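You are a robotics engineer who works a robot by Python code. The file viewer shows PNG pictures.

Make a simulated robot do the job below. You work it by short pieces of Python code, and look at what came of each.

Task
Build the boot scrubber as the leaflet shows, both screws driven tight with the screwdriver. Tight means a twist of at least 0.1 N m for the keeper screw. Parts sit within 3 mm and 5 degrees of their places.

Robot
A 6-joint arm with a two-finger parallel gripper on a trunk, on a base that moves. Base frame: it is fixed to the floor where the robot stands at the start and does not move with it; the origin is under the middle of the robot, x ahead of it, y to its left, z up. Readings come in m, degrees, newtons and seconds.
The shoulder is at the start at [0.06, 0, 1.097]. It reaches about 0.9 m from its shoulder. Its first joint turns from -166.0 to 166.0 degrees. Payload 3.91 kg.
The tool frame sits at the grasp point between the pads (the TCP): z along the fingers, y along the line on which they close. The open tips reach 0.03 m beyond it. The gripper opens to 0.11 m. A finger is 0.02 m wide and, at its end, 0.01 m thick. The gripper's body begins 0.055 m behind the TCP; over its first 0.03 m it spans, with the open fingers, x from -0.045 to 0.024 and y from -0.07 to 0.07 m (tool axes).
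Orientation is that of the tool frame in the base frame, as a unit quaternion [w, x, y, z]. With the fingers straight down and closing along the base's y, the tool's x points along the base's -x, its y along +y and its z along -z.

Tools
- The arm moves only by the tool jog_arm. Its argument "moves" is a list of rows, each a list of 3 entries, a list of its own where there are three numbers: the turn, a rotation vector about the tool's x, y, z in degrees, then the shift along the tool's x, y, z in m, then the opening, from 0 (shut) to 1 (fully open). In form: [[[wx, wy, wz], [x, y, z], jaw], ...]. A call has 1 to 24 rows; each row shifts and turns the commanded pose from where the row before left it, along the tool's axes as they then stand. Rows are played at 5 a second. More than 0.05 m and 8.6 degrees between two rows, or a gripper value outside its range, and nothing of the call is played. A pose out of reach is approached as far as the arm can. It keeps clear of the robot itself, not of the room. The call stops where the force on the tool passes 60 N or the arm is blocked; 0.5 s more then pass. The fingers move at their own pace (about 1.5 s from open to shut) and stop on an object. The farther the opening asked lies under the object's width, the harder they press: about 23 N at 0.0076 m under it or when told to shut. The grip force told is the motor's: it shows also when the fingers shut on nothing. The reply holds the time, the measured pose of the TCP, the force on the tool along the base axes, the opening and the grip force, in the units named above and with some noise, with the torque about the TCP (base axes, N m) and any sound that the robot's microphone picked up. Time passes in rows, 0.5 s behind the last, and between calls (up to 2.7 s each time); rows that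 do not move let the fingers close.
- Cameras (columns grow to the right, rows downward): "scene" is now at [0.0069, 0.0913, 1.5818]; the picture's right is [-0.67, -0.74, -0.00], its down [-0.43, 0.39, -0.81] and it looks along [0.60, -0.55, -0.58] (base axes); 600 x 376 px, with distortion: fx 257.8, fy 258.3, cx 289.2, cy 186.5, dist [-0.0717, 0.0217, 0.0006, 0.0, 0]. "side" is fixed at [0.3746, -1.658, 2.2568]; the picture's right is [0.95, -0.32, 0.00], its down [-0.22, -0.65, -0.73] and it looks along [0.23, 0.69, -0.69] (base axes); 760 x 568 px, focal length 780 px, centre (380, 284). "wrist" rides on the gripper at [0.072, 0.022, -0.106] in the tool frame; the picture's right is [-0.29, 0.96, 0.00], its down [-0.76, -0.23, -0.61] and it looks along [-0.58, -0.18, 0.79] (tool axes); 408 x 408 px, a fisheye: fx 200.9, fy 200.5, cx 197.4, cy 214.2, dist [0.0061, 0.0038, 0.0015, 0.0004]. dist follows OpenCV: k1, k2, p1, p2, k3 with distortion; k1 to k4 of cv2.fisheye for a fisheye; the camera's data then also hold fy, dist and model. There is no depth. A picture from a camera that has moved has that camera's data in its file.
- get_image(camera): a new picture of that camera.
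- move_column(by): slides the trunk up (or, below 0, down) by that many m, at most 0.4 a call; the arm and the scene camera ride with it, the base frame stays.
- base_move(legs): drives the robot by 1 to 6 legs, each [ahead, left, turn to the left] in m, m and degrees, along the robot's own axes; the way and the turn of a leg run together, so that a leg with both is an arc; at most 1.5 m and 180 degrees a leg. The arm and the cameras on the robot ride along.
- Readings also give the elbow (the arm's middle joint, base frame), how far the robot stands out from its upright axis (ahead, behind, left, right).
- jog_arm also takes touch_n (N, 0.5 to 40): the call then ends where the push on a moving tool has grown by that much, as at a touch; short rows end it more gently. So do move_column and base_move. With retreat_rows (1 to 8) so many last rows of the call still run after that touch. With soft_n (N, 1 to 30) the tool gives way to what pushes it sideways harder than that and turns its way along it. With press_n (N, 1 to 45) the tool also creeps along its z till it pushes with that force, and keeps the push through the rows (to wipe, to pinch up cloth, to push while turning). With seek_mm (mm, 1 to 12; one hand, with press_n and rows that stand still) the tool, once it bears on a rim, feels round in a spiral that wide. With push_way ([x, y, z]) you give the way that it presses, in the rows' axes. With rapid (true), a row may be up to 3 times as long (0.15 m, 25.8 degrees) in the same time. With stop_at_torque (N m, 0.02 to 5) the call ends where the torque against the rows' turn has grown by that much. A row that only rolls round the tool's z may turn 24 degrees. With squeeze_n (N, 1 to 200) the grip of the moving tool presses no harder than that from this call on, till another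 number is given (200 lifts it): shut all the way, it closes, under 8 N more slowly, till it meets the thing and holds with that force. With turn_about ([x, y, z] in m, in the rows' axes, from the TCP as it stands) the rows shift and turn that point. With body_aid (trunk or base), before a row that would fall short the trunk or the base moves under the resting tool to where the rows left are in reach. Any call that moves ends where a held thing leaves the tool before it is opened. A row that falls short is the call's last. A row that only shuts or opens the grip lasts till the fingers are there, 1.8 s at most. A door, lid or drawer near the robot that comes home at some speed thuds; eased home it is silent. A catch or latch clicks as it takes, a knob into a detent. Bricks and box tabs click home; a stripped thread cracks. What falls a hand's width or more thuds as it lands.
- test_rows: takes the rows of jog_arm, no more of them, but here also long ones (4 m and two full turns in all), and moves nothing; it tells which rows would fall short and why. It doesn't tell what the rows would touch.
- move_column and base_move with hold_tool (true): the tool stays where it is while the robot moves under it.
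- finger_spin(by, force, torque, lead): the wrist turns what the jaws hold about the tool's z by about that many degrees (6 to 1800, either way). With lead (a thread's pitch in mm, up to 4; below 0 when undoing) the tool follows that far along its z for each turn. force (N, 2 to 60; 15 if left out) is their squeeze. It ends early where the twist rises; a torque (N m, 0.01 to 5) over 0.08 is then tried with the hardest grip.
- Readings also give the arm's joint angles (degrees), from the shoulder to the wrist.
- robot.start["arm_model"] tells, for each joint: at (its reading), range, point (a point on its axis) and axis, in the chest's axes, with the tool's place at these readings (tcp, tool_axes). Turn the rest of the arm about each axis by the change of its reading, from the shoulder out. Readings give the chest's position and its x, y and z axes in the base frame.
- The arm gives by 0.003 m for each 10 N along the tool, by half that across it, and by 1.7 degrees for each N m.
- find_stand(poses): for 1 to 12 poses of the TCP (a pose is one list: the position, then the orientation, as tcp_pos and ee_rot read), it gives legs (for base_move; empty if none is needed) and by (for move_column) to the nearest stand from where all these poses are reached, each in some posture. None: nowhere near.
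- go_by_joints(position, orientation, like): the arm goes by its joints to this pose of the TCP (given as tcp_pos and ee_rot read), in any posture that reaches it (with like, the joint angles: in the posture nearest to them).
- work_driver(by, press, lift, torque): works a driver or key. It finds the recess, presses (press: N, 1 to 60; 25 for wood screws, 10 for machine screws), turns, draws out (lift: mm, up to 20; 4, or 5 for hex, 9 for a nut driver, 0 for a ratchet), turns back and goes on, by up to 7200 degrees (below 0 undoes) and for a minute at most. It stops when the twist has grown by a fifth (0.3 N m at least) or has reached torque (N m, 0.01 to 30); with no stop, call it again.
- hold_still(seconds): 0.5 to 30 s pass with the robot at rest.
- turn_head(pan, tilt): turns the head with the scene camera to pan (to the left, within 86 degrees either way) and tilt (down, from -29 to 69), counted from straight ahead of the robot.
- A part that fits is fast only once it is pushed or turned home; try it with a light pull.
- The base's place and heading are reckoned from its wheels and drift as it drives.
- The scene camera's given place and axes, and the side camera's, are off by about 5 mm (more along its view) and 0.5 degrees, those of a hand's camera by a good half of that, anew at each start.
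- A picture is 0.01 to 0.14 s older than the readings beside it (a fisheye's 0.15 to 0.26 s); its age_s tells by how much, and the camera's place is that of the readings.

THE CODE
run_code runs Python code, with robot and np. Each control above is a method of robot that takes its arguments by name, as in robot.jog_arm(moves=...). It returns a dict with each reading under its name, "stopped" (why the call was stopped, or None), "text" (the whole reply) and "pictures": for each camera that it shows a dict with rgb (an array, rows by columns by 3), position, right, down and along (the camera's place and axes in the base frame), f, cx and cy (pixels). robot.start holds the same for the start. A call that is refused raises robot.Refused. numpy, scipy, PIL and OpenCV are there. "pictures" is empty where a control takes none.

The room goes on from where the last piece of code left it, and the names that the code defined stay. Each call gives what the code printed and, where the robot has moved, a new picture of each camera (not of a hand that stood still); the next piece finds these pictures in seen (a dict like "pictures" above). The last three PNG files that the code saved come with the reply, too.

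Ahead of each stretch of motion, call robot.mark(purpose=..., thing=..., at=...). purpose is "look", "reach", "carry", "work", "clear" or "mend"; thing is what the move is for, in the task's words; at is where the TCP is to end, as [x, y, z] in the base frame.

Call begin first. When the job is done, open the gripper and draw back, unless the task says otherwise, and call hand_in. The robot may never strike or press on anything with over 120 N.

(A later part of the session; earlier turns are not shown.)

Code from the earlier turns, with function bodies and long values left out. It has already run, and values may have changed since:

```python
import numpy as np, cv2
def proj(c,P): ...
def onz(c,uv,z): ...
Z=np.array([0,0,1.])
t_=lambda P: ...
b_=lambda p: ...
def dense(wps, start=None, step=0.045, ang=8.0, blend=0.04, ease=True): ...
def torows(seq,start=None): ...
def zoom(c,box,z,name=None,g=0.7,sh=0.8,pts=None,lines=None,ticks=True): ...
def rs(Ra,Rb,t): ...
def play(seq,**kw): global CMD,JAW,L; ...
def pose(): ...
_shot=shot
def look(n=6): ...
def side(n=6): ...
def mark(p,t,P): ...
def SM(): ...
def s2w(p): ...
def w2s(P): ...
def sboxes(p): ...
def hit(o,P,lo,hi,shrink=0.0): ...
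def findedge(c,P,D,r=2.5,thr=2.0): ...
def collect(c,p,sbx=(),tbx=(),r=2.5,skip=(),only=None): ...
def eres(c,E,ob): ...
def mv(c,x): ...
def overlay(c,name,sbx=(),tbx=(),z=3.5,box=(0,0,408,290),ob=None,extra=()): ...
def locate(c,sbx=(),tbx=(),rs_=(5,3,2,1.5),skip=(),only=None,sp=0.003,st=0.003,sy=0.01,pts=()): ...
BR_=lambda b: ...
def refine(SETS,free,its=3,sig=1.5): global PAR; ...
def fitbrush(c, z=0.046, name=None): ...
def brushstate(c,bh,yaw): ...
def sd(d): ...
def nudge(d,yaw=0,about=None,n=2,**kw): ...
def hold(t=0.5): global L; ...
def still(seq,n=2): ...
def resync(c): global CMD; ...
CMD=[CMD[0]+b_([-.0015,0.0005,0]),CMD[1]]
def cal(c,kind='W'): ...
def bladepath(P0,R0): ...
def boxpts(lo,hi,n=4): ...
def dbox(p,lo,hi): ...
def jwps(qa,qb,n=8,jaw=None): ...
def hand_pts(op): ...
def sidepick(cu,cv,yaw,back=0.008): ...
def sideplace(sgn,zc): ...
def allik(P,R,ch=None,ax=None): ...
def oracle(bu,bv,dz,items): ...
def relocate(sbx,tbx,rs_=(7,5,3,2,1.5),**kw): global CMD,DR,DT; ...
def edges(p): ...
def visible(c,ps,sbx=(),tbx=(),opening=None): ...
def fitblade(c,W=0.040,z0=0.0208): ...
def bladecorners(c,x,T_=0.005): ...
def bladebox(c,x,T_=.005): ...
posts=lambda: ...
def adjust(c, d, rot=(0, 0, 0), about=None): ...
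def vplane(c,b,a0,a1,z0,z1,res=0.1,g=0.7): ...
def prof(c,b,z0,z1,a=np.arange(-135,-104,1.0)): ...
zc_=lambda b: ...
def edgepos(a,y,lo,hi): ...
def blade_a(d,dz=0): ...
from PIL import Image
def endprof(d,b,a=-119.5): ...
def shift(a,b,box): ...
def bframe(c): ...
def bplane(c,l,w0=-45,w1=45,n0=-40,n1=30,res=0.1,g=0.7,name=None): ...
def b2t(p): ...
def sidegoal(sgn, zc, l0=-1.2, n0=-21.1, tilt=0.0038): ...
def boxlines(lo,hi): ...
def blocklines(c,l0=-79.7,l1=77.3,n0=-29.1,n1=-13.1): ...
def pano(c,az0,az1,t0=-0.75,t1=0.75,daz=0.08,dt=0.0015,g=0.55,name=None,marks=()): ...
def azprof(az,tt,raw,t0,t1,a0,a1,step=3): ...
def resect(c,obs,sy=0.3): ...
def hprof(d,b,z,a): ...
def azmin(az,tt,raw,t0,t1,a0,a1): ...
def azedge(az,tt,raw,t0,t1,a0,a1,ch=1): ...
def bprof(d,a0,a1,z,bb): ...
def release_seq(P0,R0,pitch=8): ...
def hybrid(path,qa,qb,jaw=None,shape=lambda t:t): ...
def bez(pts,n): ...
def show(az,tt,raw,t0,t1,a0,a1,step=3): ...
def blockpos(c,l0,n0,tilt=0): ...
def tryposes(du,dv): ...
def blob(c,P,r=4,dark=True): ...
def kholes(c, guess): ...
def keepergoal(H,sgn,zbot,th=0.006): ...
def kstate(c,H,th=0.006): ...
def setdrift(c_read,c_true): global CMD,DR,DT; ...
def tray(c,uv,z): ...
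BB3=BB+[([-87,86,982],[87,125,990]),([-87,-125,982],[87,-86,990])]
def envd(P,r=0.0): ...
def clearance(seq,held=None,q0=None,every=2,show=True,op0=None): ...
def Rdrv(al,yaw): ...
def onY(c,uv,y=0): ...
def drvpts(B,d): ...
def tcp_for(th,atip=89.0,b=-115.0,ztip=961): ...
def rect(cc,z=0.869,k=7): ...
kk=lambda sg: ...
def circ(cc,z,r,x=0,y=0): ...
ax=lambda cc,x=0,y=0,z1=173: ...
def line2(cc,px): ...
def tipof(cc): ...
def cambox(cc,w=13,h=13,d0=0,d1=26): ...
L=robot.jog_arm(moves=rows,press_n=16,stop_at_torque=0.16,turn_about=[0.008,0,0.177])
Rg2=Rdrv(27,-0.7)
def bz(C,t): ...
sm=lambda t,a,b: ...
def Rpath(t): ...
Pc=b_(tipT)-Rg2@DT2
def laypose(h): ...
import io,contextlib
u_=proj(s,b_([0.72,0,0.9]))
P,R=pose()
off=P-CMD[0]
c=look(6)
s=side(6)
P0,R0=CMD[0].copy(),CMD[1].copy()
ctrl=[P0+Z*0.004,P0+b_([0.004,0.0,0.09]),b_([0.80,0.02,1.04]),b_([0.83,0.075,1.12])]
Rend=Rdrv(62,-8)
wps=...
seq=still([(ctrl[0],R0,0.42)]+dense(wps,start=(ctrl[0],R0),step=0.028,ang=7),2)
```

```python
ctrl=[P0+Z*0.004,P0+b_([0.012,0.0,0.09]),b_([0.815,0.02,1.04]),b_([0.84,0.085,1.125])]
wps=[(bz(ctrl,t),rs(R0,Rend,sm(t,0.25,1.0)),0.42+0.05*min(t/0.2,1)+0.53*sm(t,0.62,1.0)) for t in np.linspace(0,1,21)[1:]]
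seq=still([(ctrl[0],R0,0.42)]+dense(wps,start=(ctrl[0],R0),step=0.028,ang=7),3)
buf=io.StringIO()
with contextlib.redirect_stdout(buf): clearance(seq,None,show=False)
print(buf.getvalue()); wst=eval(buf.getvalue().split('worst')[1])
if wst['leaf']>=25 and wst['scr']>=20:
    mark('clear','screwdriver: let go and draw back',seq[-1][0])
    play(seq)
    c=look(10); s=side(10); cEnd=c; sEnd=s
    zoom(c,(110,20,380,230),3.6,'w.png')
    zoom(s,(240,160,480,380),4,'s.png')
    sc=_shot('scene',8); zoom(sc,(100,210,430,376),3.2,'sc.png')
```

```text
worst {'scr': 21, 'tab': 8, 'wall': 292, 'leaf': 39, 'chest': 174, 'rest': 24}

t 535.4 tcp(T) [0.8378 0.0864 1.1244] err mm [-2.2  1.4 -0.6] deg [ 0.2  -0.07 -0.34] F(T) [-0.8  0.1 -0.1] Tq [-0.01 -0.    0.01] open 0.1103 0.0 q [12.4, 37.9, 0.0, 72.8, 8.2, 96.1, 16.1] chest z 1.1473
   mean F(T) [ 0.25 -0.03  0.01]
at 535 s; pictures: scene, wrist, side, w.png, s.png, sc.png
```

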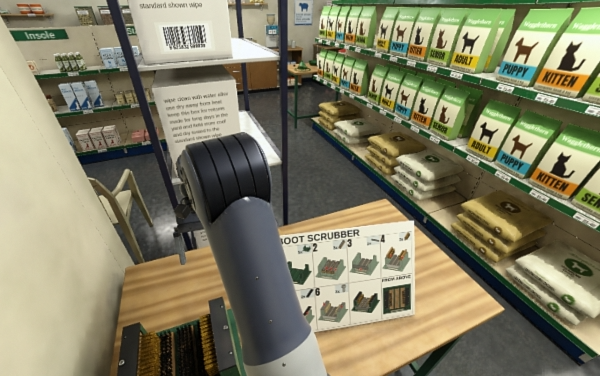

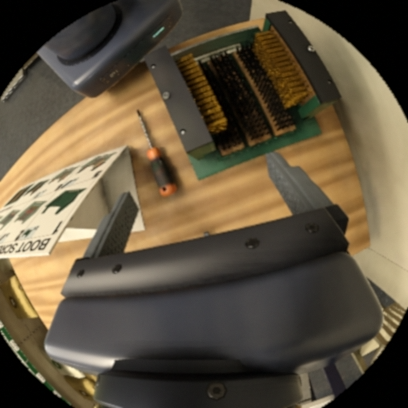

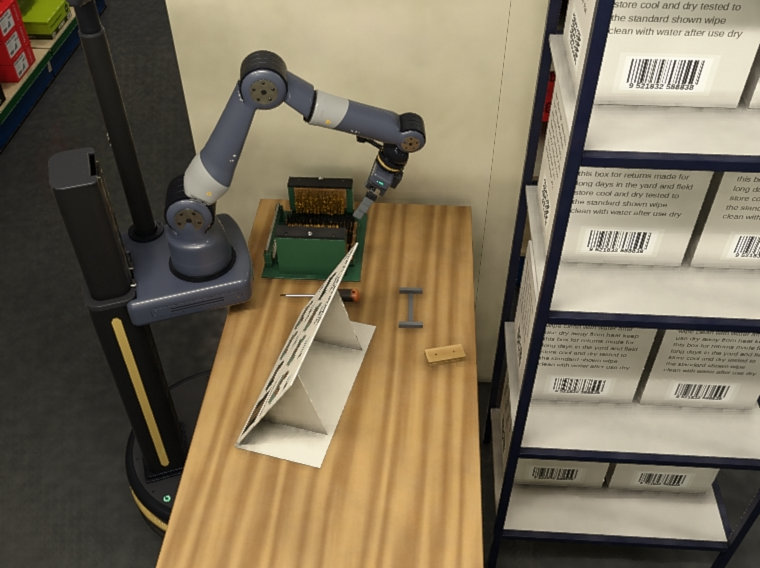

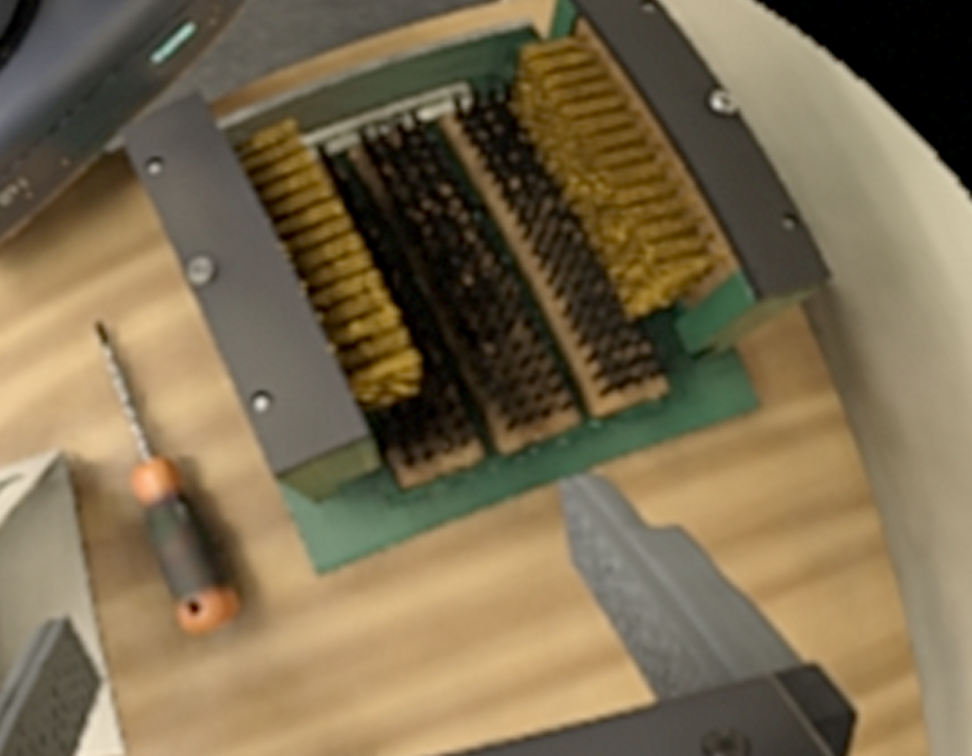

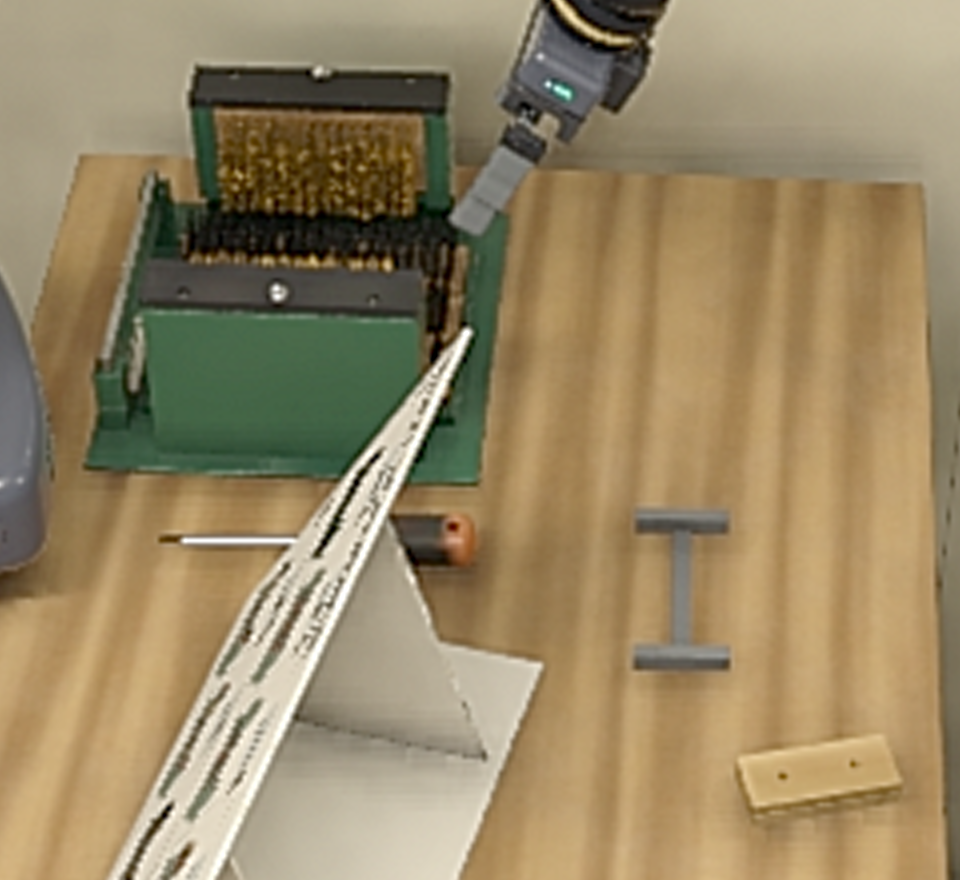

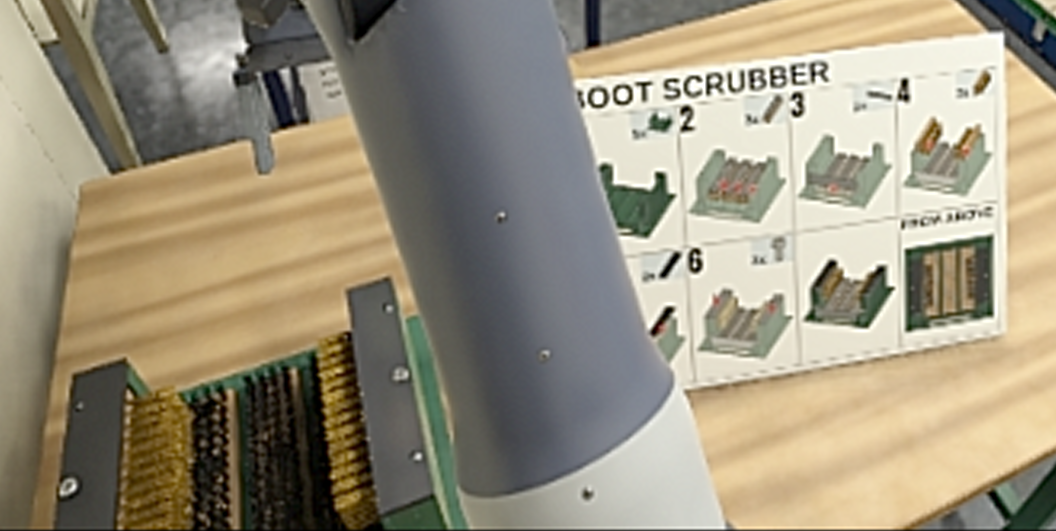

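```python
cF=locate(cEnd,BB3,[],rs_=(5,3,2,1.5))
ims=[]
for sg in (-1,1):
    u0=proj(cF,s2w([0,sg*116.4,992]))
    ring=lambda z,r=5.2:[s2w([r*np.cos(t),sg*116.4+r*np.sin(t),z]) for t in np.linspace(0,6.3,24)]
    ims.append(np.concatenate([zoom(cF,(u0[0]-12,u0[1]-12,u0[0]+12,u0[1]+12),18,None,sh=0.4).img,zoom(cF,(u0[0]-12,u0[1]-12,u0[0]+12,u0[1]+12),18,None,sh=0.4,lines=[ring(990.5),ring(994,4.5)]).img],0))
Image.fromarray(np.concatenate(ims,1)).save('h.png')
print('driver tip',t_(onz(cF,np.array([110+100/3.6,20+324/3.6]),0.856)).round(3),'cap',t_(onz(cF,np.array([110+208/3.6,20+606/3.6]),0.869)).round(3))
s0=robot.start['pictures']['side']
Image.fromarray(np.concatenate([zoom(x,(150,160,490,568),1.7,None).img for x in (s0,sEnd)],1)).save('s.png')
for nm,bx in (('scrubber plate',(258,262,300,284)),('rest',(395,283,428,332)),('block',(420,340,470,368)),('leaflet',(232,400,330,470))):
    try: print(nm,shift(s0,sEnd,bx))
    except Exception as e: print(nm,'no match')
```

```text
tool shift mm [ 0.04 -0.78 -0.48] rot [-0.03  0.1   0.17] n 52 med px 0.13
driver tip [0.619 0.001 0.856] cap [0.807 0.    0.869]
scrubber plate (array([-0.41, -0.22], dtype=float32), 0.765)
rest (array([-11.55,   0.63], dtype=float32), 0.315)
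block (array([-0.1 , -0.01], dtype=float32), 0.865)
leaflet (array([ 0.  , -0.03], dtype=float32), 0.999)
at 535 s; pictures: h.png, s.png
```

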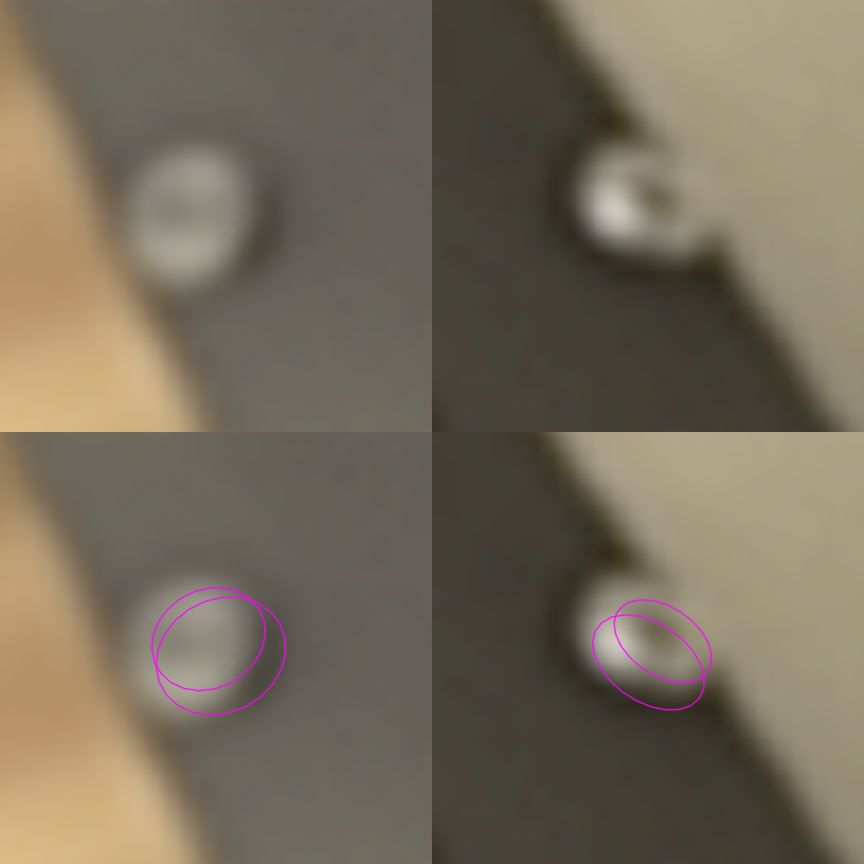

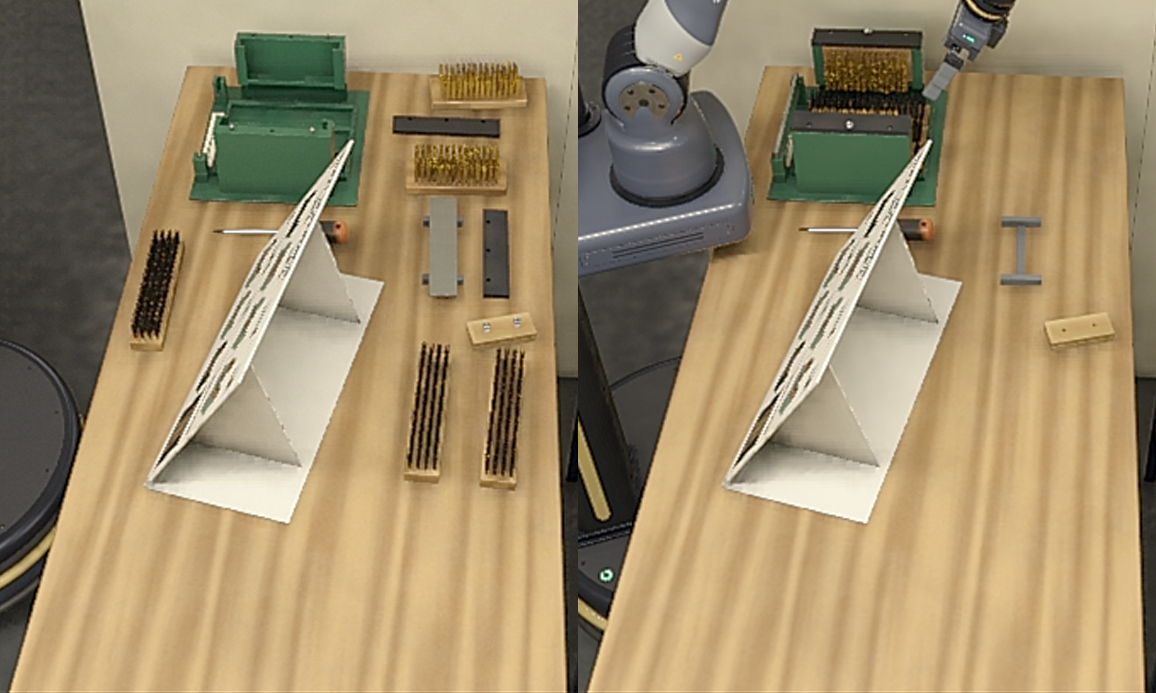

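Request:
hand_in()

```text
Handed in.
```

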